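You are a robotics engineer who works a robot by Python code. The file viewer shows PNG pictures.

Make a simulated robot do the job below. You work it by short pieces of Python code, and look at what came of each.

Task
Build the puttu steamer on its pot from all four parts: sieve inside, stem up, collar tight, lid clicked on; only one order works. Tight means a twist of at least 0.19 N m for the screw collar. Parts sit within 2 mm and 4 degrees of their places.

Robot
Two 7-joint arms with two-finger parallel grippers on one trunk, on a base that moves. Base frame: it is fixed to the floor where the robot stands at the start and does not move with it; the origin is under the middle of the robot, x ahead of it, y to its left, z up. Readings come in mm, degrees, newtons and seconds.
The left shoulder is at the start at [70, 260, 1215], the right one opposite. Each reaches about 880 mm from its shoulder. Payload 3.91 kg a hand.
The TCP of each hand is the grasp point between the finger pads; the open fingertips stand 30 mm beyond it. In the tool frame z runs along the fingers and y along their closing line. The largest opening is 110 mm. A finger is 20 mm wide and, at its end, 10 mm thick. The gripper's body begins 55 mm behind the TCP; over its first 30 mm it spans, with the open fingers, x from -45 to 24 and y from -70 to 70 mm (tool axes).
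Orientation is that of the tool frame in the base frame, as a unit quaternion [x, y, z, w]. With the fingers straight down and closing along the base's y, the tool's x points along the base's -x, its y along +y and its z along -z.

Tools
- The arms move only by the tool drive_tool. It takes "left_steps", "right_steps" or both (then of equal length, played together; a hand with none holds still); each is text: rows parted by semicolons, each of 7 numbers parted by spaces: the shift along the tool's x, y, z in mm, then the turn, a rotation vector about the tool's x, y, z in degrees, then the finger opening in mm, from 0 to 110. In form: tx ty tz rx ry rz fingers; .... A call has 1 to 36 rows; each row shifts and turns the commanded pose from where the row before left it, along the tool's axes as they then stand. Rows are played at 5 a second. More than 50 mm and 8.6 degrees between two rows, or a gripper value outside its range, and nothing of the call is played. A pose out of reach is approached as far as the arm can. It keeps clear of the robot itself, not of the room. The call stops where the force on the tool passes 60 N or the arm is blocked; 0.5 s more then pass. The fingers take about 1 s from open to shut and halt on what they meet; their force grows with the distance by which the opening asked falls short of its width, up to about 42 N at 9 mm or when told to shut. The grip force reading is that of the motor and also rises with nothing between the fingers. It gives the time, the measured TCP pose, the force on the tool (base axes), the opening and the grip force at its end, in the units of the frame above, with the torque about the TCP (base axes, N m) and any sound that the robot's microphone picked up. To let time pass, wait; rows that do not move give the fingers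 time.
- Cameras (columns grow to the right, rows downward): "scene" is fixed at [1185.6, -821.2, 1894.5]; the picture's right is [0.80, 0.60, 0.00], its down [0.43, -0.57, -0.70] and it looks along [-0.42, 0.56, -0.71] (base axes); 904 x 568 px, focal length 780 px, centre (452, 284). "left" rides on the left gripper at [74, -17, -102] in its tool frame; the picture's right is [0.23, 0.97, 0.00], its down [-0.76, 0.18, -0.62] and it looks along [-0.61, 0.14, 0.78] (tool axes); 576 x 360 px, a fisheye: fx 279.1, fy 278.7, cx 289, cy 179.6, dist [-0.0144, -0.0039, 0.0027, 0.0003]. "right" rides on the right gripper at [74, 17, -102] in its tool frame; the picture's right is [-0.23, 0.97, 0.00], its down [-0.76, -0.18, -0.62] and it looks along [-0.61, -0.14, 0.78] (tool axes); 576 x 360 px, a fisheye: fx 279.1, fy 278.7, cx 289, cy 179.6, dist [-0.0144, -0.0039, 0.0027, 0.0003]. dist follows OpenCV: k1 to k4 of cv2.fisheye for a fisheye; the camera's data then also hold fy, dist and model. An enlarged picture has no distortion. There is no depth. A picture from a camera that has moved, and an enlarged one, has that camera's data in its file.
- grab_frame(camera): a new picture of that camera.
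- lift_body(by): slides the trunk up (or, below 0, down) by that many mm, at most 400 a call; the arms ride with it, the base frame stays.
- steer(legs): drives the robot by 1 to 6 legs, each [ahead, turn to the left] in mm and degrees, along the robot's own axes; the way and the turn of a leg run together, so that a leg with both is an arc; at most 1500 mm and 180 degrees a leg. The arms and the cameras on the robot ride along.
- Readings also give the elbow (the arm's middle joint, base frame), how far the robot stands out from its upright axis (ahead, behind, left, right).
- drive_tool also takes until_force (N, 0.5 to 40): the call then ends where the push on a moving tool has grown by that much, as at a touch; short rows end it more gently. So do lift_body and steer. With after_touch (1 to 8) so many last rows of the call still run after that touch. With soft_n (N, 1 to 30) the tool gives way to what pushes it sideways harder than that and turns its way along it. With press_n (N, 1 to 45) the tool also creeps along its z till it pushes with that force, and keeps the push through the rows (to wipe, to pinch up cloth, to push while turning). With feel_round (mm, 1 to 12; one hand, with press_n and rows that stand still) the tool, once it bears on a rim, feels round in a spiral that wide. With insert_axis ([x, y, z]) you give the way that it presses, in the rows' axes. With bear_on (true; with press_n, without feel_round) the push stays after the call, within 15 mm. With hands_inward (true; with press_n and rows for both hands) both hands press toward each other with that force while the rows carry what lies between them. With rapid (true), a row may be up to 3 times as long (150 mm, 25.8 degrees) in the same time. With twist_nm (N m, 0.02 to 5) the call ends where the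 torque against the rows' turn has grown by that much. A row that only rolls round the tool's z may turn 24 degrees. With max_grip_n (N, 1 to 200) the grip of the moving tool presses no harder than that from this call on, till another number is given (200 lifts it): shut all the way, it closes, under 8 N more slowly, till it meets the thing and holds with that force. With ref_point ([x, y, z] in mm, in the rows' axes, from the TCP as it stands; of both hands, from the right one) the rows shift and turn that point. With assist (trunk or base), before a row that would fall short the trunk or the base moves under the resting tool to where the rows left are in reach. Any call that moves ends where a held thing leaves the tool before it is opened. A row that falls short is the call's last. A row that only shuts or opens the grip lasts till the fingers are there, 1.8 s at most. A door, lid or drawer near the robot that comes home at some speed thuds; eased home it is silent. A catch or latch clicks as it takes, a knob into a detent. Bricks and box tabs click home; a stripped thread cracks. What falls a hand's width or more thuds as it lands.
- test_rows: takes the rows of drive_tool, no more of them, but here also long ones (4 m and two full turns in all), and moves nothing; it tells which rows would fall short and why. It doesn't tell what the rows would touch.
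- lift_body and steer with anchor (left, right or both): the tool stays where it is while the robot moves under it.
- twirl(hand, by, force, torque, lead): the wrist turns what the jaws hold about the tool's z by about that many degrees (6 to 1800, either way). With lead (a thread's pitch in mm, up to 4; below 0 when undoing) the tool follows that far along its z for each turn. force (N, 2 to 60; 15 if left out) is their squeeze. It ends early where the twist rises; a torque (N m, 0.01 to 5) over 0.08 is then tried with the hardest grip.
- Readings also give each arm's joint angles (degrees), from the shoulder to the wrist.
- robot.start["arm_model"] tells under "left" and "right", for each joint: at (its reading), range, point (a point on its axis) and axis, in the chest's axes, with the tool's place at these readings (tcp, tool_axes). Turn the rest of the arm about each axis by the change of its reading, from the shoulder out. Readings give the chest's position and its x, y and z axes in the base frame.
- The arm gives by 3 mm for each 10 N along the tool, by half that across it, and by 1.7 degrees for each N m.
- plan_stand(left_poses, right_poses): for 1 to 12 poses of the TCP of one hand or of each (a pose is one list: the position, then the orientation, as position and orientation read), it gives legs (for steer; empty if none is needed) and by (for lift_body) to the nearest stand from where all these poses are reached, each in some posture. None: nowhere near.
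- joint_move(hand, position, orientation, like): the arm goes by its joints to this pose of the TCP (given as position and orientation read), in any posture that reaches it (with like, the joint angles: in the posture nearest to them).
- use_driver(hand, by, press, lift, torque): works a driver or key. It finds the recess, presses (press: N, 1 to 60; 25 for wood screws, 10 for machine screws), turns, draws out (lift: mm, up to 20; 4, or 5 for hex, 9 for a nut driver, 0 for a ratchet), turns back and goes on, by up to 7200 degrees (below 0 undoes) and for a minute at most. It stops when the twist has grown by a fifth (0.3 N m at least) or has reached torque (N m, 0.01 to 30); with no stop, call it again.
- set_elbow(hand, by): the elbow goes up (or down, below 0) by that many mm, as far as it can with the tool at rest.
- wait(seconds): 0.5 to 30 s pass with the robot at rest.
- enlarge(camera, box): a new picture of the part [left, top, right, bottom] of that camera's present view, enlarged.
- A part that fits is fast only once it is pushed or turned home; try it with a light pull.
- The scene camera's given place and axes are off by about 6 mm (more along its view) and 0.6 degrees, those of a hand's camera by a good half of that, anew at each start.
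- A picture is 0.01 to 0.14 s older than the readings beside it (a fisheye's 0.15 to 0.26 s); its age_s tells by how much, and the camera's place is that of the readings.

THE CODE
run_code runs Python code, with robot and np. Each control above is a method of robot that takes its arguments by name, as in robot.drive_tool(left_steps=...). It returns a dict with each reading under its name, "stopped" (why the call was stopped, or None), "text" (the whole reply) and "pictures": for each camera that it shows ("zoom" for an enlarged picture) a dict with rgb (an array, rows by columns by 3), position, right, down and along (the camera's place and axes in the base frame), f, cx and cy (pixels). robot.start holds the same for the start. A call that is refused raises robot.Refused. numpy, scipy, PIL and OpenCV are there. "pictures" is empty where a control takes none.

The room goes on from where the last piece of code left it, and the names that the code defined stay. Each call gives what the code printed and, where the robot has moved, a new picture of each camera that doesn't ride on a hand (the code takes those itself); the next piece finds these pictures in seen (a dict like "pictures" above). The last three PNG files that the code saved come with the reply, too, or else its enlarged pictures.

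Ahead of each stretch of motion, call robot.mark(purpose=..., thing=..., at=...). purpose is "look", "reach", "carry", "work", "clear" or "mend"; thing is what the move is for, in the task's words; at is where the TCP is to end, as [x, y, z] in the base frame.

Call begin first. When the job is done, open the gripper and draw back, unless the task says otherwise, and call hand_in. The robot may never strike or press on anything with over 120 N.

Request:
begin()

```text
The code runs in /workdir/runs/start0.
time: 0.0
left_position: [564.9, 285.1, 1165.1]
left_orientation: [0.001, 1.0, 0.001, 0.0]
left_contact_force: [0.0, 0.6, 0.5]
left_moment: [-0.02, 0.01, 0.02]
left_grip_width: 110.0
left_grip_force: 0.0
left_joint angles: [128.9, 27.0, -120.3, 84.3, -83.6, 34.9, 140.0]
left_elbow: [352.1, 410.0, 1423.6]
right_position: [362.3, -135.6, 1236.8]
right_orientation: [0.0, 1.0, 0.0, -0.001]
right_contact_force: [-0.4, 0.4, 0.4]
right_moment: [0.0, 0.0, 0.02]
right_grip_width: 109.9
right_grip_force: 0.1
right_joint angles: [135.8, 23.6, -86.6, 122.4, -83.6, 46.9, -167.1]
right_elbow: [316.5, -385.2, 1473.8]
trunk travel left (down, up): [-725.0, 215.0]
robot x, y, heading: [2.2, 0.5, -0.1]
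stands out: [619.0, 284.0, 491.0, 444.0]
chest position: [-0.1, -0.6, 1215.8]
chest axes: [[1.0, 0.0, -0.0002], [0.0, 1.0, 0.0], [0.0002, 0.0, 1.0]]
at 0 s; pictures: scene
```

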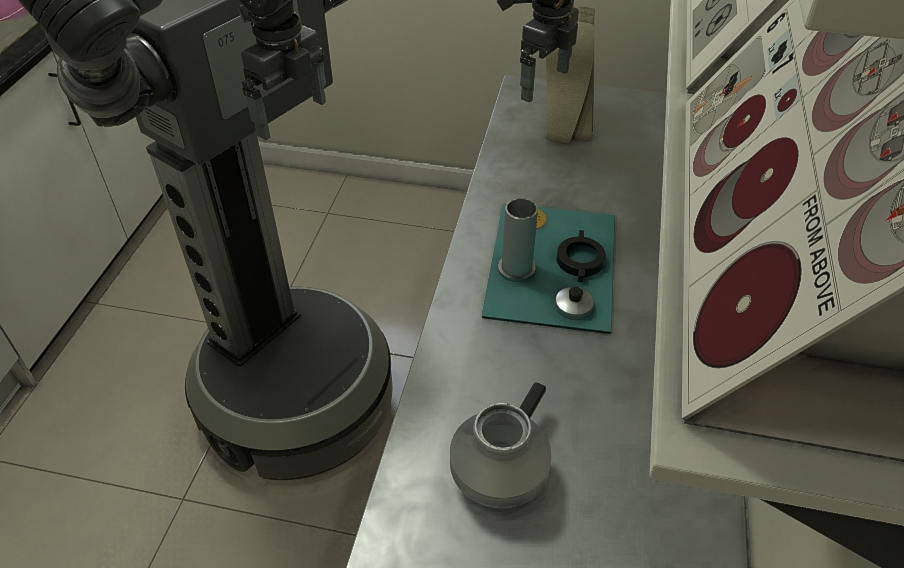

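```python
print(robot.start.keys())
print(robot.start["arm_model"])
from PIL import Image
z=robot.enlarge(camera="scene", box=[470,180,640,340])
print(z["text"])
Image.fromarray(z["pictures"]["zoom"]["rgb"]).save("a.png")
z2=robot.enlarge(camera="scene", box=[430,370,580,520])
Image.fromarray(z2["pictures"]["zoom"]["rgb"]).save("b.png")
print({k:v for k,v in z2["pictures"]["zoom"].items() if k!='rgb'}, z2["pictures"]["zoom"]["rgb"].shape)
```

```text
dict_keys(['stopped', 'text', 'time', 'left_position', 'left_orientation', 'left_contact_force', 'left_moment', 'left_grip_width', 'left_grip_force', 'left_joint angles', 'left_elbow', 'right_position', 'right_orientation', 'right_contact_force', 'right_moment', 'right_grip_width', 'right_grip_force', 'right_joint angles', 'right_elbow', 'trunk travel left (down, up)', 'robot x, y, heading', 'stands out', 'chest position', 'chest axes', 'pictures', 'arm_model'])
{'left': {'at': [128.88, 26.95, -120.32, 84.27, -83.65, 34.86, 139.96], 'range': [[-66.0, 170.0], [-23.0, 147.0], [-147.0, 147.0], [2.0, 144.0], [-84.0, 84.0], [-115.0, 115.0], [-172.0, 172.0]], 'point': [[69.8, 187.7, 0.1], [69.8, 260.1, 0.1], [148.6, 311.5, 63.6], [351.6, 407.7, 207.3], [530.7, 256.9, 204.0], [564.6, 285.4, 140.4], [564.6, 285.4, 85.4]], 'axis': [[0.0, -1.0, 0.0], [-0.6278, 0.0, 0.7783], [-0.6938, -0.4532, -0.5597], [0.3638, 0.4501, -0.8155], [-0.6282, -0.5278, -0.5716], [-0.6432, 0.7657, -0.0001], [-0.0001, 0.0, 1.0]], 'slides': [False, False, False, False, False, False, False], 'tcp': [564.6, 285.4, -49.6], 'tool_axes': [[-1.0, 0.0001, -0.0001], [0.0001, 1.0, 0.0], [0.0001, 0.0, -1.0]]}, 'right': {'at': [135.8, 23.58, -86.61, 122.39, -83.65, 46.9, -167.11], 'range': [[-66.0, 170.0], [-23.0, 147.0], [-147.0, 147.0], [2.0, 144.0], [-84.0, 84.0], [-115.0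, 115.0], [-172.0, 172.0]], 'point': [[69.8, -187.8, 0.1], [69.8, -260.2, 0.1], [142.3, -305.6, 74.7], [318.8, -383.2, 258.9], [306.3, -149.5, 264.0], [361.5, -136.8, 211.1], [361.5, -136.8, 156.1]], 'axis': [[0.0, -1.0, 0.0], [0.717, 0.0, -0.6971], [0.6388, -0.4001, 0.6571], [-0.7322, -0.0542, 0.6789], [0.6659, 0.1523, 0.7304], [-0.2231, 0.9748, 0.0001], [0.0002, 0.0001, -1.0]], 'slides': [False, False, False, False, False, False, False], 'tcp': [361.6, -136.8, 21.1], 'tool_axes': [[-1.0, 0.0, -0.0002], [0.0, 1.0, 0.0001], [0.0002, 0.0001, -1.0]]}}
3.55 times; it has an f, cx and cy of its own
{'position': array([1185.6, -821.2, 1894.5]), 'right': array([0.7964, 0.6048, 0.    ]), 'down': array([ 0.4304, -0.5668, -0.7025]), 'along': array([-0.4248,  0.5595, -0.7117]), 'f': 2954.7, 'cx': 251.3, 'cy': -325.7, 'age_s': 0.037} (568, 904, 3)
at 0 s; pictures: a.png, b.png
```

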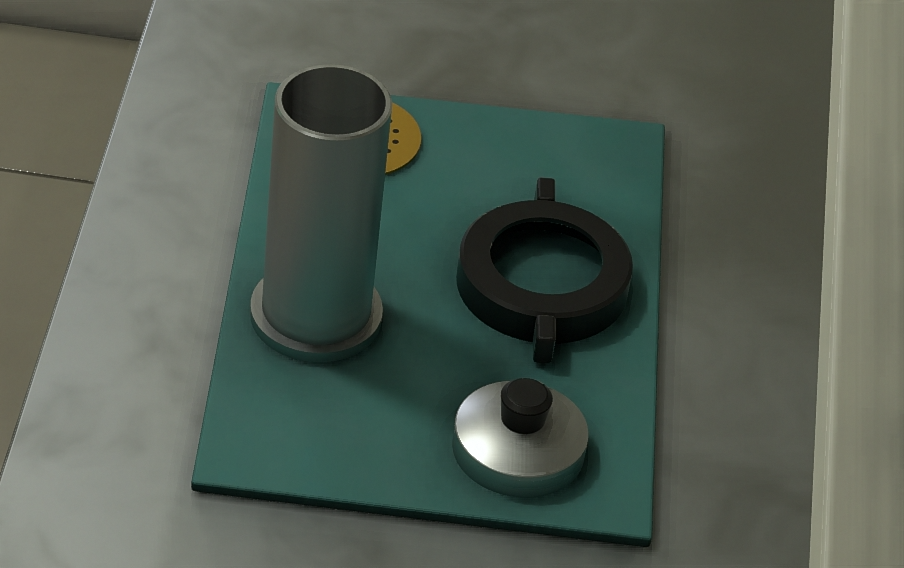

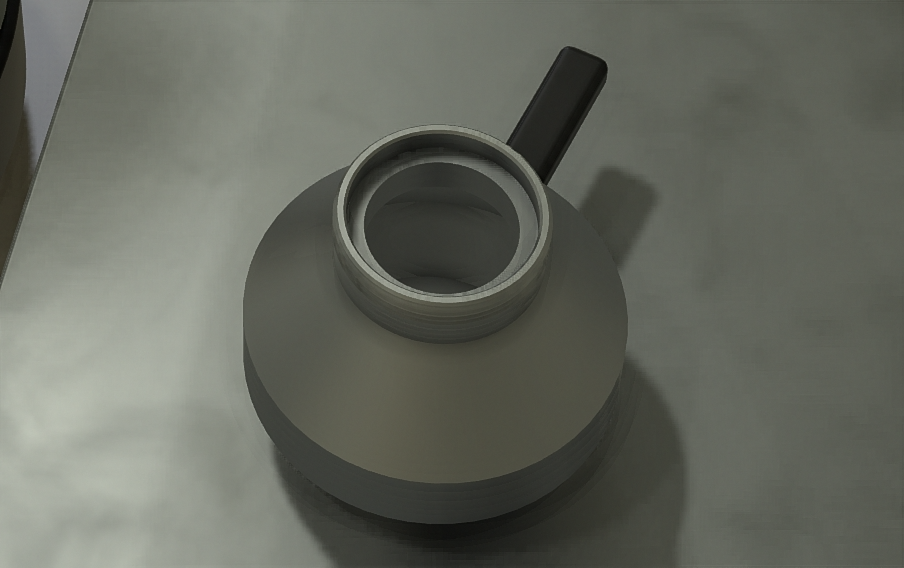

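```python
L=robot.grab_frame(camera="left"); R=robot.grab_frame(camera="right")
pl=L["pictures"]["left"]; pr=R["pictures"]["right"]
print({k:v for k,v in pl.items() if k!='rgb'})
print({k:v for k,v in pr.items() if k!='rgb'})
Image.fromarray(pl["rgb"]).resize((1152,720),Image.LANCZOS).save("a.png")
Image.fromarray(pr["rgb"]).resize((1152,720),Image.LANCZOS).save("b.png")
z=robot.enlarge(camera="scene", box=[660,0,904,440])
Image.fromarray(z["pictures"]["zoom"]["rgb"]).save("c.png")
```

```text
{'position': array([ 492.3,  268.1, 1267.2]), 'right': array([-2.265e-01,  9.740e-01,  2.000e-04]), 'down': array([0.7614, 0.1769, 0.6237]), 'along': array([ 0.6075,  0.1415, -0.7816]), 'f': 279.1, 'cx': 289.0, 'cy': 179.6, 'fy': 278.7, 'dist': array([-0.0144, -0.0039,  0.0027,  0.0003]), 'model': 'fisheye', 'age_s': 0.219}
{'position': array([ 290.1, -119.3, 1339.5]), 'right': array([2.260e-01, 9.741e-01, 5.000e-04]), 'down': array([ 0.7617, -0.1771,  0.6233]), 'along': array([ 0.6073, -0.1405, -0.7819]), 'f': 279.1, 'cx': 289.0, 'cy': 179.6, 'fy': 278.7, 'dist': array([-0.0144, -0.0039,  0.0027,  0.0003]), 'model': 'fisheye', 'age_s': 0.178}
at 0 s; pictures: a.png, b.png, c.png
```

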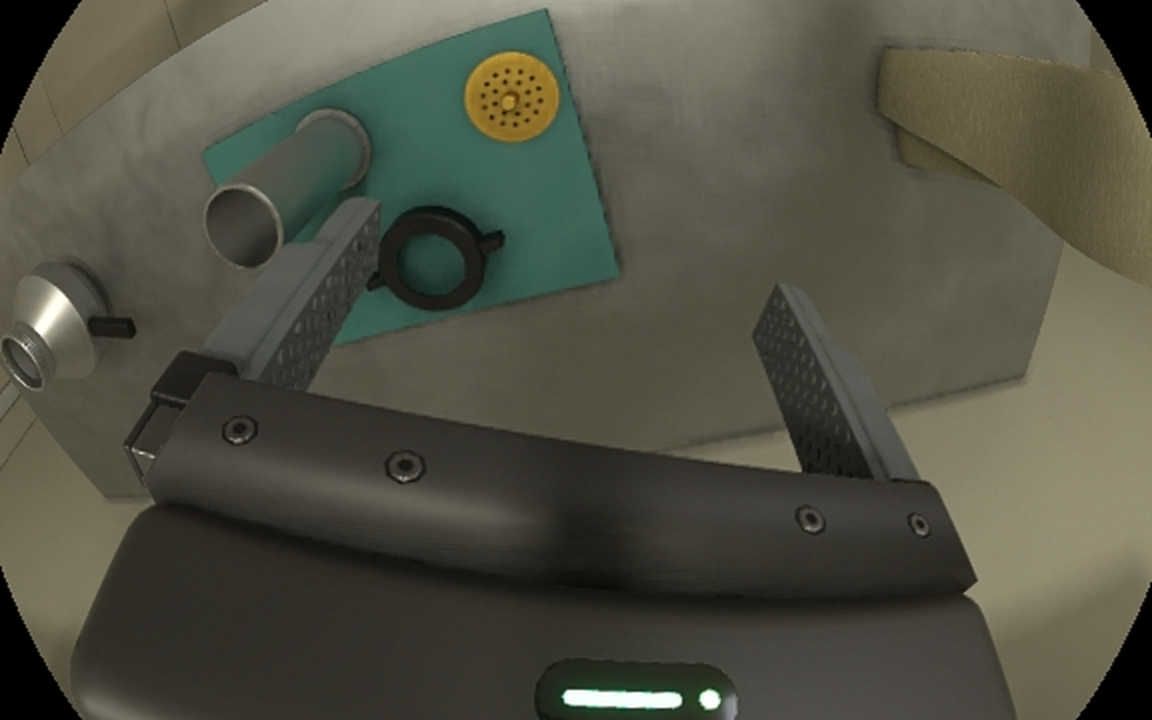

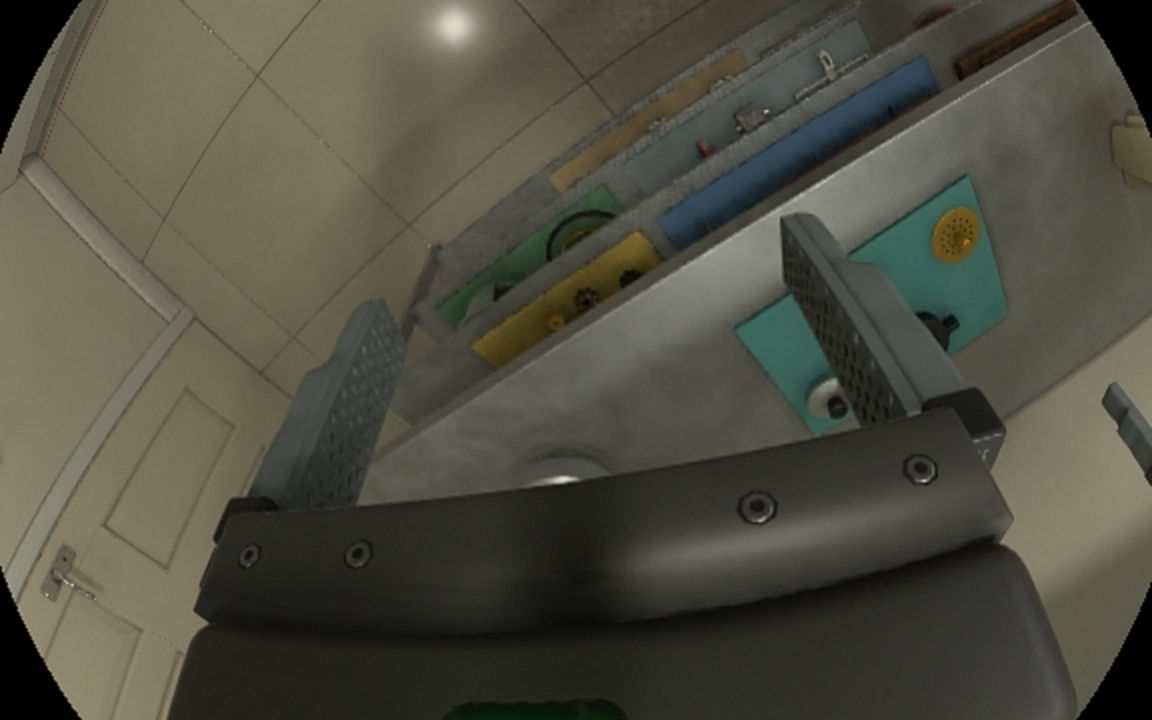

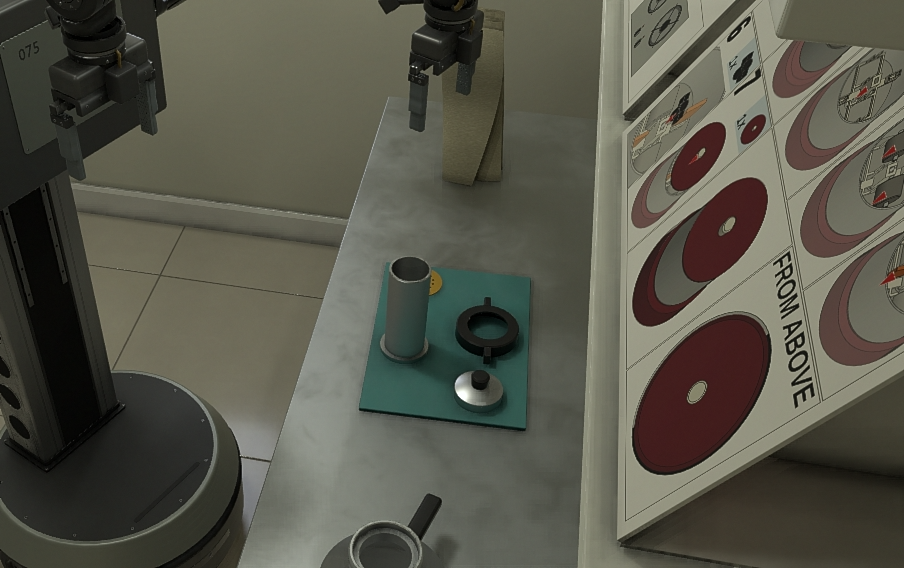

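```python
def zoom(cam,box,fn=None):
    z=robot.enlarge(camera=cam, box=box)
    p=z["pictures"]["zoom"]
    if fn: Image.fromarray(p["rgb"]).save(fn)
    return p
def info(p): return {k:(np.round(v,4).tolist() if not isinstance(v,str) else v) for k,v in p.items() if k!='rgb'}
zl1=zoom("left",[216,15,296,85],"a.png"); print(info(zl1), zl1["rgb"].shape)
zl2=zoom("left",[90,40,270,170],"b.png"); print(info(zl2))
zr1=zoom("right",[440,80,520,150],"c.png"); print(info(zr1))
```

```text
{'position': [492.3, 268.1, 1267.2], 'right': [-0.2265, 0.974, 0.0002], 'down': [0.7614, 0.1769, 0.6237], 'along': [0.6075, 0.1415, -0.7816], 'f': 1686.1, 'cx': 523.4, 'cy': 1172.6, 'age_s': 0.219} (576, 576, 3)
{'position': [492.3, 268.1, 1267.2], 'right': [-0.2265, 0.974, 0.0002], 'down': [0.7614, 0.1769, 0.6237], 'along': [0.6075, 0.1415, -0.7816], 'f': 621.9, 'cx': 618.3, 'cy': 515.8, 'age_s': 0.219}
{'position': [290.1, -119.3, 1339.5], 'right': [0.226, 0.9741, 0.0005], 'down': [0.7617, -0.1771, 0.6233], 'along': [0.6073, -0.1405, -0.7819], 'f': 989.5, 'cx': -601.0, 'cy': 600.9, 'age_s': 0.178}
at 0 s; pictures: a.png, b.png, c.png
```

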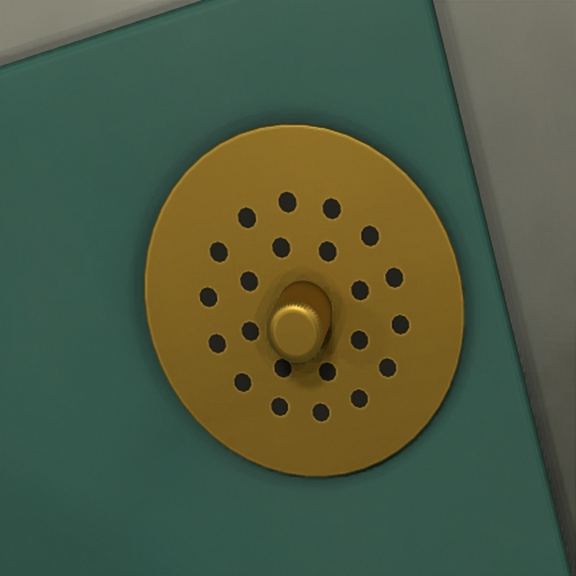

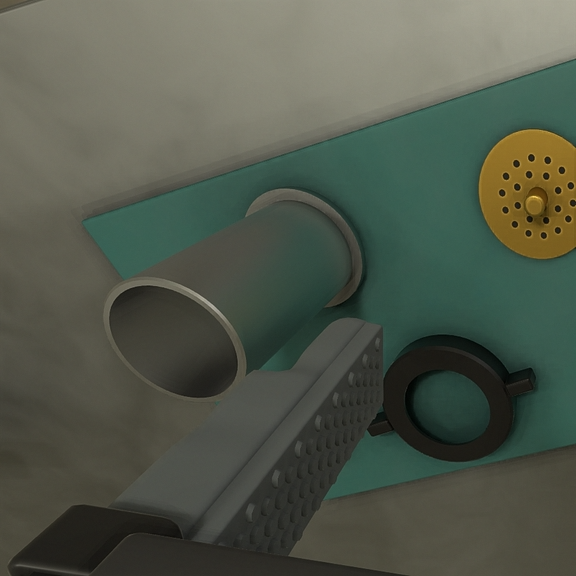

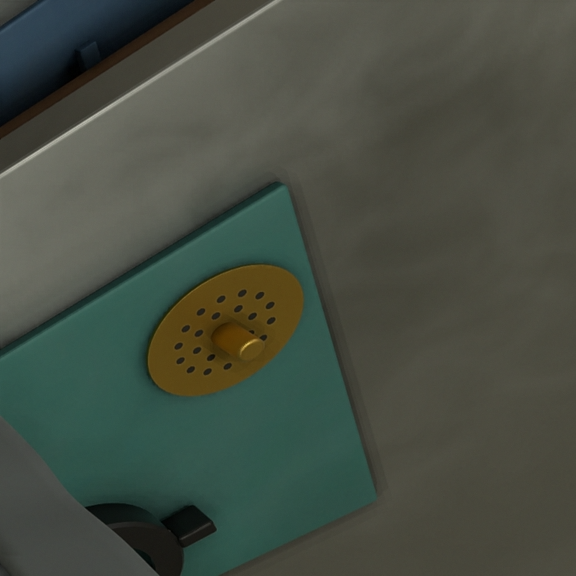

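```python
import cv2
from scipy.spatial.transform import Rotation as Rot
from scipy.optimize import least_squares
def ray(p,u,v):
    if p.get('model')=='fisheye':
        K=np.array([[p['f'],0,p['cx']],[0,p['fy'],p['cy']],[0,0,1.]])
        x,y=cv2.fisheye.undistortPoints(np.array([[[u,v]]],float),K,np.array(p['dist'],float))[0,0]
    else:
        x=(u-p['cx'])/p['f']; y=(v-p['cy'])/p['f']
    d=np.array(p['right'])*x+np.array(p['down'])*y+np.array(p['along'])
    return np.array(p['position'],float), d/np.linalg.norm(d)
def proj(p,X):
    X=np.atleast_2d(np.array(X,float))-np.array(p['position'])
    x=X@np.array(p['right']); y=X@np.array(p['down']); z=X@np.array(p['along'])
    if p.get('model')=='fisheye':
        r=np.hypot(x,y); th=np.arctan2(r,z); k=p['dist']
        td=th*(1+k[0]*th**2+k[1]*th**4+k[2]*th**6+k[3]*th**8)
        return np.c_[p['cx']+p['f']*td*x/r, p['cy']+p['fy']*td*y/r]
    return np.c_[p['cx']+p['f']*x/z, p['cy']+p['f']*y/z]
def onz(p,u,v,z):
    o,d=ray(p,u,v); return o+d*(z-o[2])/d[2]
def tri(*obs):
    A=np.zeros((3,3)); b=np.zeros(3); rs=[]
    for p,u,v in obs:
        o,d=ray(p,u,v); M=np.eye(3)-np.outer(d,d); A+=M; b+=M@o; rs.append((o,M))
    X=np.linalg.solve(A,b)
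    return X,[round(float(np.linalg.norm(M@(X-o))),1) for o,M in rs]
np.set_printoptions(precision=1,suppress=True)
zs1=zoom("scene",[470,180,640,340]); zs2=zoom("scene",[430,370,580,520])
print('far-left corner',tri((zs1,267,84),(pl,547/2,9/2),(zr1,283,183)))
print('far-right corner',tri((zs1,664,124),(pl,621/2,275/2),(zr1,377,497)))
print('near-left',tri((zs1,192,484),(zl2,83,220),(pr,735/2,328/2)))
print('near-right',tri((zs1,651,539),(pr,816/2,437/2)))
print('stem top',tri((zl1,295,331),(zr1,251,349)))
print('sieve c',tri((zl1,305,300),(zr1,226,331)))
print('tube top',tri((zs1,333,102),(zl2,175,339)))
print('collar top',tri((zs1,546,256),(zl2,447,406)))
print('lid knob',tri((zs1,527,396),(pr,839/2,408/2)))
print('pot neck',tri((zs2,443,214),(pl,24/2,362/2)))
print('handle end',tri((zs2,588,56),(pl,133/2,328/2)))
```

```text
far-left corner (array([511.9, 248.7, 858.8]), [4.9, 2.8, 2.6])
far-right corner (array([712.8, 355.1, 859.6]), [2.8, 1.5, 2.1])
near-left (array([659.5, -32.1, 855.1]), [4.9, 1.9, 3.4])
near-right (array([862.1,  72.1, 859.8]), [3.8, 3.8])
stem top (array([583.3, 240.2, 885. ]), [0.7, 0.7])
sieve c (array([581.5, 239.9, 866.4]), [1.2, 1.2])
tube top (array([ 641.3,  102.5, 1005.5]), [2.1, 2.1])
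collar top (array([724.7, 197.9, 877.3]), [1.9, 1.9])
lid knob (array([776.8,  86.1, 895.3]), [2.3, 2.3])
pot neck (array([ 863.7, -273.1,  968.1]), [3.5, 3.5])
handle end (array([ 841.8, -129.5,  897.5]), [2.8, 2.8])
at 0 s; pictures: 010_zoom.png, 011_zoom.png
```

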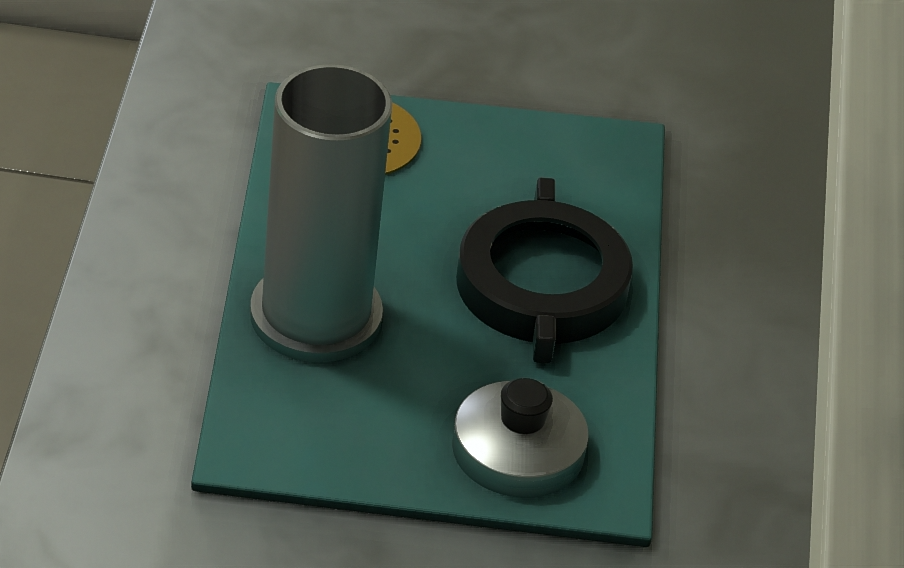

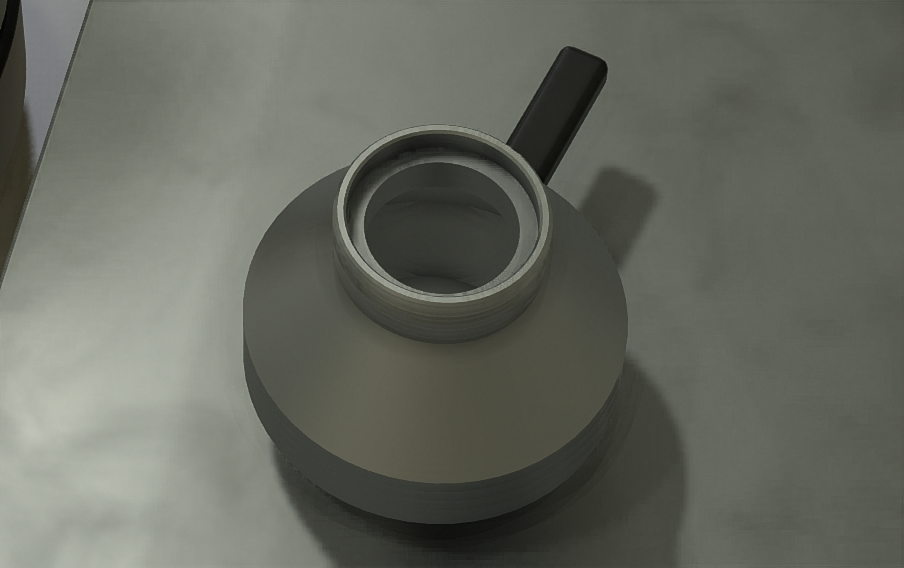

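```python
S={}
S['neck']=zoom("scene",[455,385,550,470],"a.png")
S['collar']=zoom("scene",[545,225,620,290],"b.png")
S['lid']=zoom("scene",[540,270,610,330],"c.png")
S['tube']=zoom("scene",[485,190,555,290])
for k in S: print(k,info(S[k]))
for nm,(u,v) in dict(fl=(505,77),fn=(348,568),bk1=(745,500),bk2=(748,568)).items():
    sc=robot.start['pictures']['scene']
    X=onz(sc,u,v,852); print(nm,X, 'n',0.885*X[0]+0.465*X[1],'t',-0.465*X[0]+0.885*X[1])
```

```text
neck {'position': [1185.6, -821.2, 1894.5], 'right': [0.7964, 0.6048, 0.0], 'down': [0.4304, -0.5668, -0.7025], 'along': [-0.4248, 0.5595, -0.7117], 'f': 5214.1, 'cx': 114.5, 'cy': -674.9, 'age_s': 0.037}
collar {'position': [1185.6, -821.2, 1894.5], 'right': [0.7964, 0.6048, 0.0], 'down': [0.4304, -0.5668, -0.7025], 'along': [-0.4248, 0.5595, -0.7117], 'f': 6818.5, 'cx': -688.4, 'cy': 515.6, 'age_s': 0.037}
lid {'position': [1185.6, -821.2, 1894.5], 'right': [0.7964, 0.6048, 0.0], 'down': [0.4304, -0.5668, -0.7025], 'along': [-0.4248, 0.5595, -0.7117], 'f': 7386.7, 'cx': -712.4, 'cy': 132.5, 'age_s': 0.037}
tube {'position': [1185.6, -821.2, 1894.5], 'right': [0.7964, 0.6048, 0.0], 'down': [0.4304, -0.5668, -0.7025], 'along': [-0.4248, 0.5595, -0.7117], 'f': 4432.0, 'cx': 65.8, 'cy': 533.9, 'age_s': 0.037}
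fl [223.4 669.  852. ] n 508.7733690455045 t 488.18757878715746
fn [ 782.2 -527.4  852. ] n 447.0245572108869 t -830.5225478672367
bk1 [1178.   -96.8  852. ] n 997.5308353421314 t -633.3973727742938
bk2 [1222.2 -193.3  852. ] n 991.7439702234225 t -739.4150183677474
at 0 s; pictures: a.png, b.png, c.png
```

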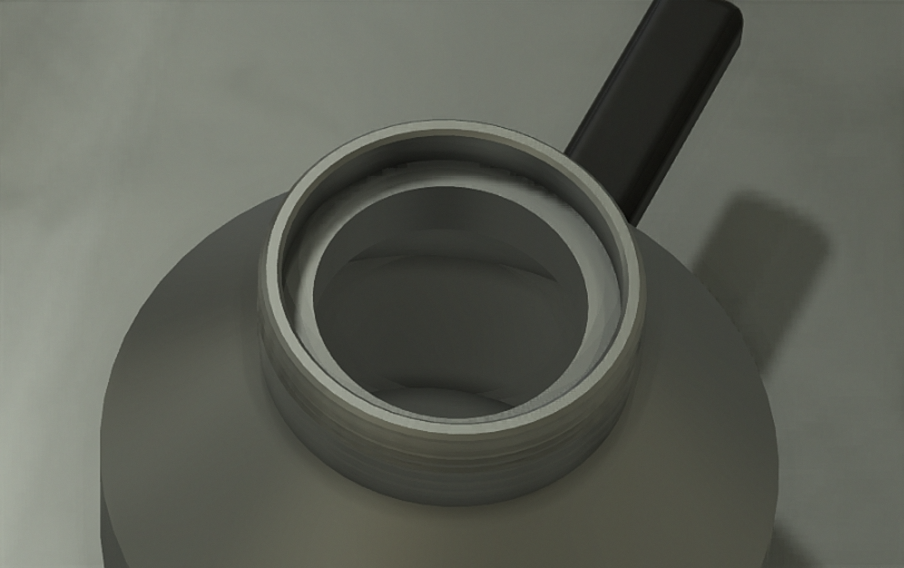

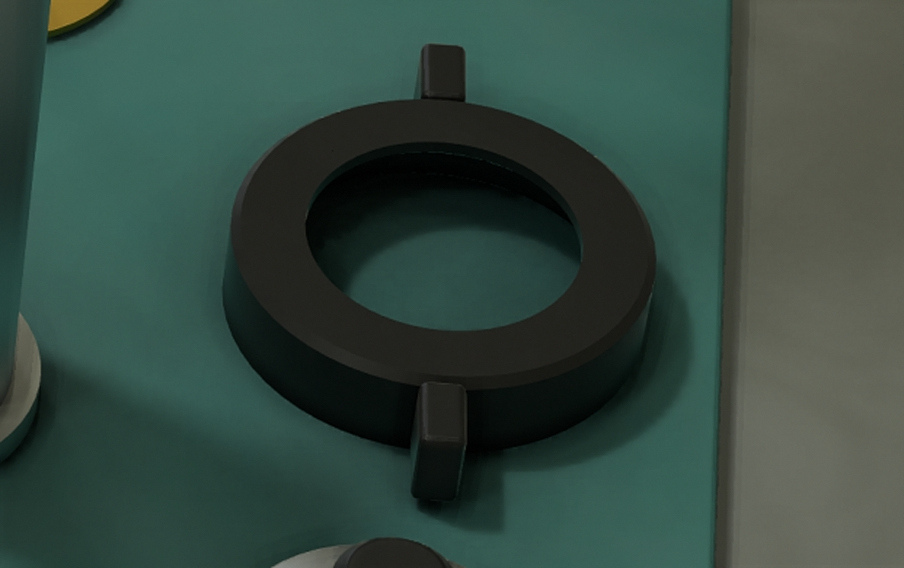

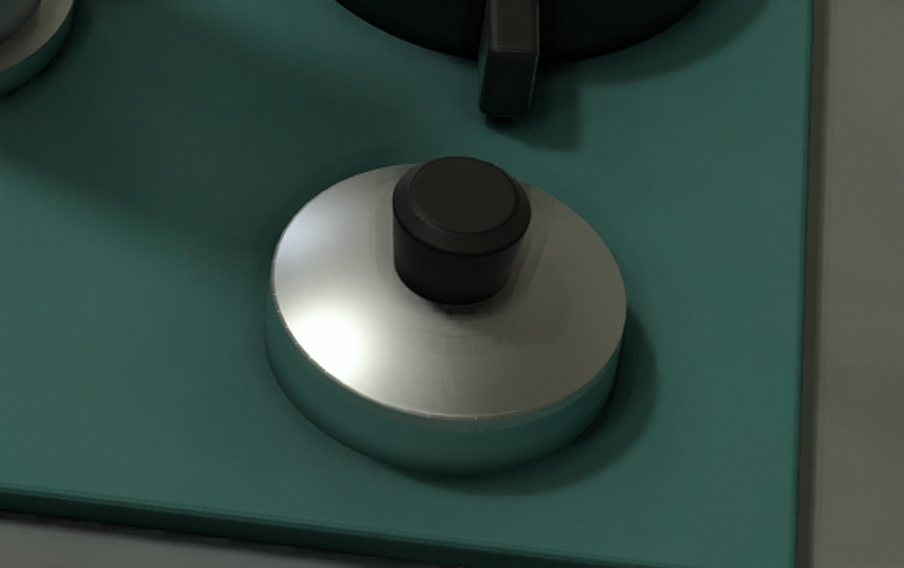

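```python
def circ(p,pts,z):
    P=np.array([onz(p,u,v,z)[:2] for u,v in pts])
    f=lambda q: np.hypot(P[:,0]-q[0],P[:,1]-q[1])-q[2]
    c=P.mean(0); r=least_squares(f,[c[0],c[1],30.]); return r.x, round(float(np.std(r.fun)),2)
def circ_z(p,pts,c,z0):
    def f(q):
        P=np.array([onz(p,u,v,q[0])[:2] for u,v in pts]); return np.hypot(P[:,0]-c[0],P[:,1]-c[1])-q[1]
    r=least_squares(f,[z0,30.]); return r.x, round(float(np.std(r.fun)),2)
nk=S['neck']
c,_=circ(nk,[(277,275),(452,129),(628,275),(452,424),(329,170),(575,170)][:4],968); print('neck inner',c,_)
print('neck top outer',circ_z(nk,[(266,275),(452,120),(639,275),(452,434)],c,968))
print('ledge inner',circ_z(nk,[(313,300),(445,186),(588,300),(452,418)],c,960))
print('ledge outer',circ_z(nk,[(445,160),(300,250),(600,240)],c,960))
print('neck bottom',circ_z(nk,[(455,506),(290,424),(610,435)],c,945))
print('shoulder',circ_z(zs2,[(244,310),(627,322),(440,483),(348,167),(580,207)],c,900))
print('body lower',circ_z(zs2,[(440,523),(275,440),(600,440)],c,880))
cl=S['collar']
c2,_=circ(cl,[(305,228),(435,142),(582,245),(452,330)],880); print('collar hole',c2,_)
print('collar outer top',circ_z(cl,[(231,232),(420,99),(656,258),(480,390)],c2,878))
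print('collar outer bot',circ_z(cl,[(223,290),(300,407),(500,448),(620,385)],c2,860))
for q in [(422,45),(465,46),(420,440),(462,442)]: print('lug top',onz(cl,*q,878))
for q in [(412,496),(457,499)]: print('lug bot',onz(cl,*q,860))
ld=S['lid']
c3,_=circ(ld,[(273,275),(420,164),(626,305),(465,418)],875); print('lid top edge',c3,_)
print('lid bottom',circ_z(ld,[(265,335),(330,435),(450,476),(570,440)],c3,860))
print('knob top',circ_z(ld,[(410,195),(462,157),(517,196),(465,233)],c3,895))
print('knob wide',circ_z(ld,[(392,205),(531,208),(465,256)],c3,893))
print('knob bottom',circ_z(ld,[(395,262),(455,304),(510,280)],c3,880))
c4,_=circ(zs1,[(275,100),(330,65),(392,103),(338,139)],1005); print('tube top',c4,_)
print('tube inner',circ_z(zs1,[(281,100),(331,68),(386,103),(337,134)],c4,1005))
print('flange top',circ_z(zs1,[(251,303),(383,312),(320,352)],c4,868))
print('flange bot',circ_z(zs1,[(255,330),(378,340),(320,364)],c4,860))
print('sieve',circ(zl1,[(145,285),(290,125),(464,315),(320,476)],864))
print('stem',circ(zl1,[(268,332),(294,303),(322,332),(296,362)],885))
for q in [(562,46),(607,62),(508,143),(545,180)]: print('handle',onz(zs2,*q,903))
```

```text
neck inner [ 860.1 -274.1   37.2] 0.04
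neck top outer (array([968. ,  39.5]), 0.07)
ledge inner (array([958. ,  29.3]), 0.04)
ledge outer (array([961.4,  34.1]), 0.67)
neck bottom (array([942.2,  40.5]), 0.37)
shoulder (array([902.1,  74.9]), 0.88)
body lower (array([871.2,  74.4]), 0.46)
collar hole [724.4 194.   30. ] 0.03
collar outer top (array([878. ,  46.3]), 0.24)
collar outer bot (array([859. ,  45.7]), 0.08)
lug top [687.8 247.3 878. ]
lug top [695.6 252.8 878. ]
lug top [752.2 137.8 878. ]
lug top [759.6 142.7 878. ]
lug bot [751.9 139.  860. ]
lug bot [760.  144.1 860. ]
lid top edge [778.   80.5  33.3] 0.05
lid bottom (array([859.1,  33.1]), 0.33)
knob top (array([900.6,  10. ]), 0.14)
knob wide (array([897.5,  13. ]), 0.18)
knob bottom (array([882.6,  11.2]), 0.04)
tube top [639.4 102.1  28.9] 0.23
tube inner (array([1005.6,   25.8]), 0.29)
flange top (array([863.5,  35.3]), 0.15)
flange bot (array([855. ,  35.7]), 0.87)
sieve (array([583. , 240.6,  34.5]), 0.03)
stem (array([582.9, 240.6,   5.6]), 0.0)
handle [ 830.  -137.4  903. ]
handle [ 849.6 -133.   903. ]
handle [ 839.5 -192.3  903. ]
handle [ 861.5 -198.4  903. ]
at 0 s; pictures: none, as the robot has not moved
```

```python
g1=zoom("scene",[480,0,610,110],"a.png"); g2=zoom("scene",[215,0,355,145],"b.png"); g3=zoom("scene",[640,330,904,568],"c.png")
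```

```text
at 0 s; pictures: a.png, b.png, c.png
```

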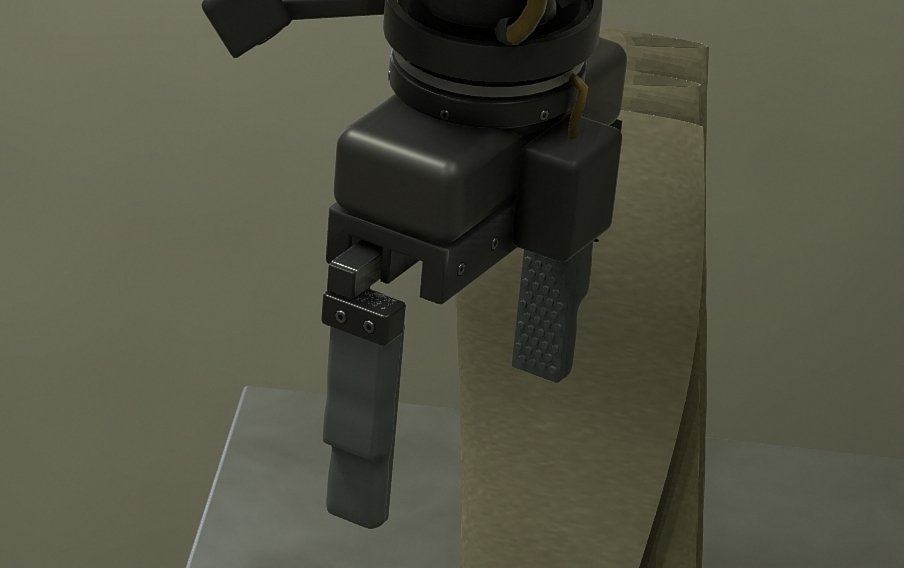

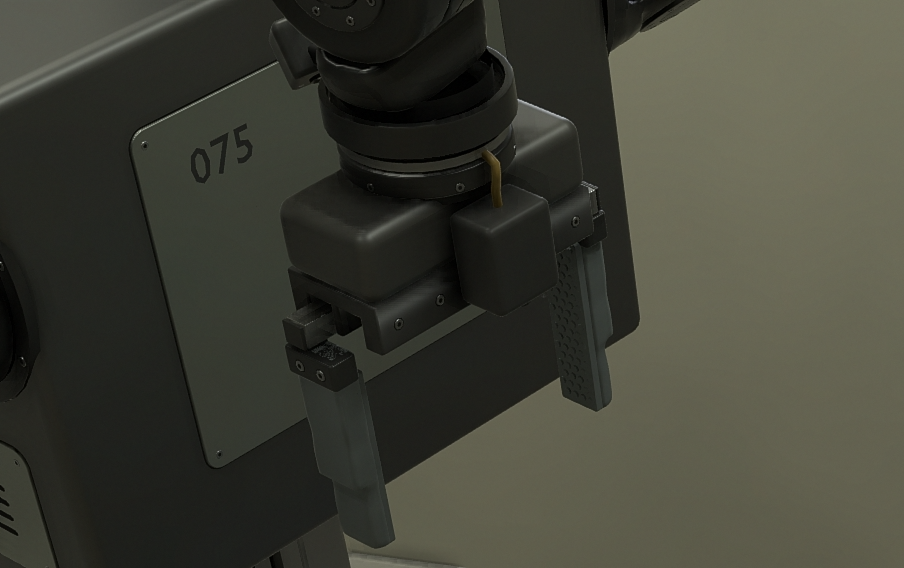

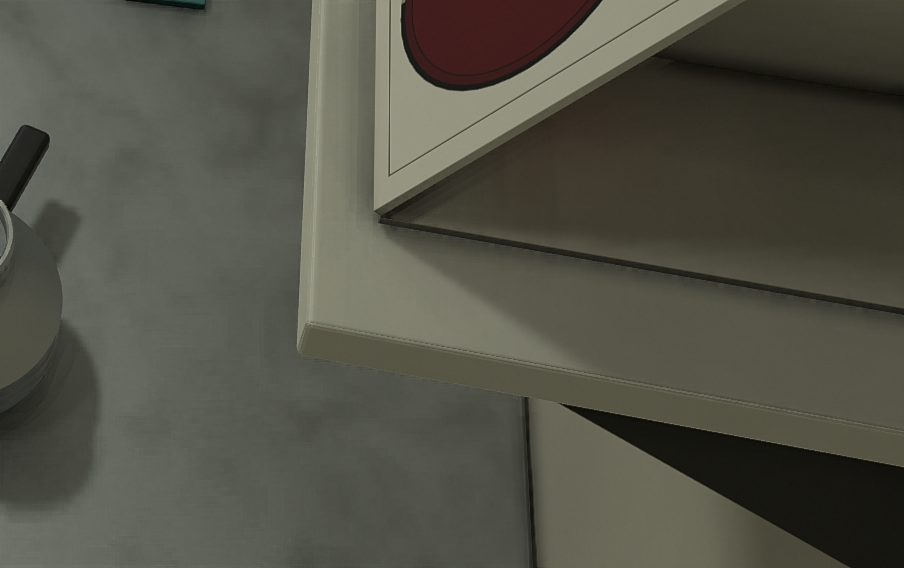

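```python
AM=robot.start["arm_model"]
def rotv(a,th):
    a=np.array(a)/np.linalg.norm(a); K=np.array([[0,-a[2],a[1]],[a[2],0,-a[0]],[-a[1],a[0],0]])
    return np.eye(3)+np.sin(th)*K+(1-np.cos(th))*K@K
def fk(side,q):
    m=AM[side]; R=np.eye(3); t=np.zeros(3); ax=[]; pt=[]
    for i in range(7):
        p=np.array(m['point'][i]); a=np.array(m['axis'][i])
        ax.append(R@a); pt.append(R@p+t)
        Ri=rotv(a,np.radians(q[i]-m['at'][i])); t=R@(p-Ri@p)+t; R=R@Ri
    return R@np.array(m['tcp'])+t, R@np.array(m['tool_axes']).T, np.array(ax), np.array(pt)
def Rtool(h,th):
    h=np.radians(h); th=np.radians(th)
    z=np.array([np.cos(h)*np.cos(th),np.sin(h)*np.cos(th),-np.sin(th)]); x=np.array([np.cos(h)*np.sin(th),np.sin(h)*np.sin(th),np.cos(th)])
    return np.c_[x,np.cross(z,x),z]
def ik(side,P,R,q0,it=60):
    rg=np.array(AM[side]['range']); mid=rg.mean(1); half=(rg[:,1]-rg[:,0])/2
    q=np.array(q0,float)
    for k in range(it):
        p,r,ax,pt=fk(side,q)
        e=np.r_[(P-p)/300,Rot.from_matrix(R@r.T).as_rotvec()]
        J=np.r_[np.cross(ax,p-pt).T/300,ax.T]
        Jp=J.T@np.linalg.inv(J@J.T+1e-3*np.eye(6))
        u=(q-mid)/half
        g=-0.25*u**7 if k<it-8 else 0*u
        dq=Jp@e+(np.eye(7)-np.linalg.pinv(J)@J)@g
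        dq*=min(1,0.3/max(1e-9,abs(dq).max()))
        q=np.clip(q+np.degrees(dq),rg[:,0],rg[:,1])
    p,r,ax,pt=fk(side,q)
    err=np.linalg.norm(P-p)+np.degrees(Rot.from_matrix(R@r.T).magnitude())*3
    return q,err,min((q-rg[:,0]).min(),(rg[:,1]-q).min()),pt
NV=np.array([np.cos(np.radians(25)),np.sin(np.radians(25)),0]); TV=np.array([-NV[1],NV[0],0])
def nt(X): return np.array([X[0]*NV[0]+X[1]*NV[1],X[0]*TV[0]+X[1]*TV[1]])
def tochest(st,P,R):
    x,y,hd,zc=st; Rb=rotv([0,0,1],np.radians(hd))
    return Rb.T@(np.array(P,float)-[x,y,zc]), Rb.T@R
POT=np.array([861.,-274.,968.])
def sweep(side,st,c,hs,th,q0,back=20):
    q=q0; out=[]
    for h in hs:
        R=Rtool(h,th); P=np.array(c)-back*R[:,2]
        q,e,m,pt=ik(side,*tochest(st,P,R),q,it=40)
        out.append((h,round(e),round(m),np.round(q).astype(int).tolist(),np.round(pt[3]).astype(int).tolist()))
    return out
X=160*NV-380*TV; st=(X[0],X[1],0,1215); print(st)
qr=AM['right']['at']; ql=AM['left']['at']
q0=ik('right',*tochest(st,POT,Rtool(40,35)),[60,30,-60,90,0,0,0])[0]
for o in sweep('right',st,POT,range(40,160,15),35,q0): print(o)
for o in sweep('right',st,POT,range(40,-110,-15),35,q0): print(o)
print(proj(g1,[492.3,268.1,1267.2]), g1['f'])
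for q in [(185,385),(391,360),(290,478),(548,141),(593,140)]: print(q,onz(sc,*q,150 if q[0]<400 else 852))
```

```text
(np.float64(305.6041853873298), np.float64(-276.77803719541504), 0, 1215)
(40, 0, 26, [73, 26, -83, 118, -46, -50, -67], [409, -399, -98])
(55, 0, 30, [71, 31, -80, 114, -39, -31, -87], [393, -428, -107])
(70, 0, 37, [72, 32, -79, 107, -39, -11, -100], [391, -436, -100])
(85, 0, 43, [75, 31, -82, 97, -41, 8, -111], [401, -427, -82])
(100, 0, 43, [82, 26, -91, 86, -41, 28, -122], [419, -400, -49])
(115, 0, 41, [90, 19, -106, 73, -36, 49, -131], [438, -352, -7])
(130, 0, 23, [95, 8, -124, 60, -24, 70, -134], [448, -289, 17])
(145, 0, 9, [94, -1, -138, 45, 2, 89, -123], [448, -233, 2])
(40, 0, 26, [73, 26, -83, 118, -46, -50, -67], [409, -399, -98])
(25, 0, 21, [90, 13, -102, 118, -63, -59, -20], [445, -317, -7])
(10, 0, 9, [108, -10, -124, 115, -75, -49, 32], [426, -168, 95])
(-5, 0, 1, [111, -22, -129, 108, -80, -34, 51], [396, -98, 105])
(-20, 43, 0, [110, -23, -128, 97, -84, -21, 57], [395, -90, 96])
(-35, 100, 0, [109, -23, -131, 84, -84, -7, 60], [398, -91, 90])
(-50, 159, 0, [107, -23, -137, 70, -84, 7, 60], [402, -93, 76])
(-65, 219, 0, [103, -23, -147, 55, -84, 23, 58], [409, -97, 50])
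(-80, 261, 0, [119, -23, -147, 51, -57, 72, 73], [382, -97, 141])
(-95, 366, 0, [127, -23, -147, 52, -21, 88, 103], [358, -97, 186])
[[290.   48.9]] 4029.1
(185, 385) [-208.9 -214.4  150. ]
(391, 360) [190.2 200.8 150. ]
(290, 478) [ 234.7 -244.5  150. ]
(548, 141) [460.1 498.2 852. ]
(593, 140) [540.2 564.  852. ]
at 0 s; pictures: none, as the robot has not moved
```

```python
import time
COL=np.array([724.4,195.,876]); LID=np.array([778,82.,900]); TUB=np.array([640,102.,1005]); SIE=np.array([583,240.3,885.])
HAN=np.array([843,-155,900.])
def best(side,st,P,R,seeds):
    rs=[ik(side,*tochest(st,P,R),s,it=40) for s in seeds]
    rs.sort(key=lambda r:(r[1]>2,-r[2] if r[1]<=2 else r[1])); return rs[0]
seedsL=[[70,30,-80,100,-40,0,0],[70,30,-80,100,-40,0,100],[70,30,-80,100,-40,0,-100],ql]
def rng(side,st,h0,dirn,th,q0):
    o=sweep(side,st,POT,range(h0,h0+dirn*150,dirn*8),th,q0)
    last=None
    for r in o:
        if r[1]>2 or r[2]<4: break
        last=r[0]
    return last
t0=time.time()
for (n,t,hd) in [(150,-380,0),(150,-330,0),(150,-380,10),(120,-350,-5)]:
  for zc in [1215,1320]:
    X=n*NV+t*TV; st=(X[0],X[1],hd,zc)
    q0=ik('right',*tochest(st,POT,Rtool(70,35)),[70,30,-80,100,-40,0,-100])[0]
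    q1=ik('left',*tochest(st,POT,Rtool(-70,35)),[70,30,-80,100,-40,0,100])[0]
    s=[rng('right',st,70,1,35,q0),rng('right',st,70,-1,35,q0),rng('left',st,-70,1,35,q1),rng('left',st,-70,-1,35,q1)]
    m=[]
    for P,R in [(POT+[0,0,20],Rtool(-120,90)),(POT+[0,0,200],Rtool(-120,90)),(TUB,Rtool(-120,90)),(LID,Rtool(-120,90)),(COL,Rtool(-10,35)),(POT+[0,0,170],Rtool(-15,35)),(HAN,Rtool(-81,35))]:
        r=best('left',st,P,R,seedsL[:3]); m.append((round(r[1]),round(r[2])))
    print(n,t,hd,zc,s,m)
print(time.time()-t0)
```

```text
150 -380 0 1215 [150, -2, None, None] [(0, 18), (0, 14), (0, 2), (0, 16), (0, 22), (0, 18), (0, 47)]
150 -380 0 1320 [142, -26, None, None] [(0, 17), (0, 17), (0, 8), (0, 13), (0, 38), (0, 16), (0, 45)]
150 -330 0 1215 [142, -10, None, None] [(0, 8), (0, 3), (0, 4), (0, 17), (0, 19), (0, 19), (0, 51)]
150 -330 0 1320 [134, -26, None, None] [(0, 7), (0, 7), (0, 9), (0, 18), (0, 35), (0, 17), (0, 46)]
150 -380 10 1215 [150, -2, None, None] [(0, 1), (18, 0), (0, 12), (0, 16), (0, 26), (0, 21), (0, 49)]
150 -380 10 1320 [142, -10, None, None] [(0, 0), (0, 1), (0, 14), (0, 11), (0, 41), (0, 20), (0, 42)]
120 -350 -5 1215 [126, -10, None, None] [(0, 19), (0, 13), (0, 5), (0, 15), (0, 23), (0, 18), (0, 50)]
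120 -350 -5 1320 [118, -50, None, None] [(0, 19), (0, 19), (0, 9), (0, 13), (0, 39), (0, 17), (0, 46)]
29.932218074798584
at 0 s; pictures: none, as the robot has not moved
```

```python
X=150*NV-365*TV; st=(X[0],X[1],-2,1310); print(st)
q1=ik('left',*tochest(st,POT,Rtool(-70,35)),[70,30,-80,100,-40,0,-100])[0]
for o in sweep('left',st,POT,range(-70,-160,-15),35,q1): print(o)
for o in sweep('left',st,POT,range(-70,40,15),35,q1): print(o)
for nm,P in [('pot',POT+[0,0,20]),('pot hi',POT+[0,0,200]),('tube',TUB),('tubehi',TUB+[30,-50,130]),('lid',LID+[0,0,15])]:
    for h in [180,-135,-90,-45,0]:
        r=best('left',st,P,Rtool(h,90),seedsL); print(nm,h,round(r[1]),round(r[2]),np.round(r[0]),np.round(r[3][3]))
r=best('left',st,COL,Rtool(-10,35),seedsL);print('col',round(r[1]),round(r[2]),np.round(r[0]),np.round(r[3][3]))
r=best('left',st,HAN,Rtool(-81,35),seedsL);print('han',round(r[1]),round(r[2]),np.round(r[0]),np.round(r[3][3]))
```

```text
(np.float64(290.20183359085274), np.float64(-267.4096030072723), -2, 1310)
(-70, 0, 46, [63, 32, -84, 98, -29, -10, -112], [372, 436, -149])
(-85, 0, 52, [69, 30, -89, 88, -32, 10, -120], [390, 422, -123])
(-100, 0, 44, [76, 24, -99, 76, -32, 30, -128], [416, 388, -89])
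(-115, 0, 33, [83, 15, -114, 62, -27, 52, -134], [437, 334, -59])
(-130, 0, 16, [85, 5, -131, 46, -15, 73, -134], [445, 268, -54])
(-145, 0, 5, [75, -8, -142, 12, 2, 102, -129], [422, 185, -119])
(-70, 0, 46, [63, 32, -84, 98, -29, -10, -112], [372, 436, -149])
(-55, 0, 39, [59, 32, -81, 105, -25, -29, -105], [361, 433, -171])
(-40, 0, 35, [55, 29, -80, 109, -22, -49, -99], [357, 415, -194])
(-25, 0, 34, [54, 24, -82, 110, -17, -68, -94], [361, 385, -209])
(-10, 0, 31, [54, 18, -84, 108, -13, -84, -87], [370, 345, -217])
(5, 0, 17, [53, 11, -83, 103, -11, -98, -81], [372, 301, -226])
(20, 0, 6, [52, 4, -83, 95, -7, -109, -77], [373, 257, -228])
(35, 12, 0, [53, -2, -82, 85, -2, -115, -74], [372, 215, -225])
pot 180 0 7 [  90.   -4. -105.   64.  -77.    7.  161.] [446. 207.  -5.]
pot -135 0 17 [  98.   -6. -122.   70.  -62.   18. -145.] [442. 195.  36.]
pot -90 0 17 [  95.   -5. -116.   68.  -67.   15. -103.] [444. 200.  22.]
pot -45 0 17 [  95.   -5. -116.   68.  -67.   15.  -58.] [444. 200.  22.]
pot 0 0 17 [  95.   -5. -116.   68.  -67.   15.  -14.] [444. 200.  22.]
pot hi 180 0 7 [ 114.   -4. -111.   70.  -77.   31.  165.] [416. 203. 144.]
pot hi -135 0 17 [ 120.   -6. -124.   75.  -62.   39. -142.] [400. 194. 175.]
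pot hi -90 0 17 [ 118.   -5. -120.   73.  -67.   36. -100.] [406. 198. 165.]
pot hi -45 0 17 [ 119.   -5. -120.   73.  -67.   36.  -55.] [406. 198. 165.]
pot hi 0 0 17 [ 118.   -5. -119.   73.  -67.   36.  -10.] [406. 198. 165.]
tube 180 0 6 [ 104.   64. -120.  138.  -74.   -9.  163.] [256. 590.  30.]
tube -135 0 6 [ 103.   65. -118.  138.  -75.   -9. -152.] [255. 590.  27.]
tube -90 0 6 [ 103.   65. -119.  138.  -75.   -9. -107.] [256. 590.  28.]
tube -45 0 6 [ 103.   65. -119.  138.  -74.   -9.  -62.] [256. 590.  28.]
tube 0 0 6 [ 103.   65. -119.  138.  -74.   -9.  -17.] [256. 590.  28.]
tubehi 180 9 0 [ 130.   52. -123.  140.  -72.   15.  172.] [273. 544. 150.]
tubehi -135 0 4 [ 128.   53. -120.  140.  -74.   15. -140.] [275. 546. 143.]
tubehi -90 0 4 [ 129.   53. -120.  140.  -74.   15.  -95.] [275. 546. 143.]
tubehi -45 0 4 [ 129.   53. -120.  140.  -74.   15.  -50.] [275. 546. 144.]
tubehi 0 0 4 [ 129.   53. -121.  140.  -74.   15.   -5.] [275. 546. 144.]
lid 180 0 15 [  83.   50. -107.  102.  -69.   -9.  143.] [333. 530. -42.]
lid -135 0 3 [  91.   47. -121.  103.  -60.   -5. -169.] [346. 520.  -9.]
lid -90 0 18 [  86.   49. -111.  102.  -66.   -8. -126.] [337. 528. -31.]
lid -45 0 18 [  85.   49. -111.  102.  -66.   -8.  -81.] [337. 528. -32.]
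lid 0 0 17 [  85.   49. -111.  102.  -67.   -8.  -37.] [337. 528. -33.]
col 0 35 [  31.   79.  -98.  109.   34.  -20. -110.] [121. 625. -92.]
han 0 46 [  64.   40.  -99.   87.  -19.   16. -126.] [ 346.  481. -138.]
at 0 s; pictures: none, as the robot has not moved
```

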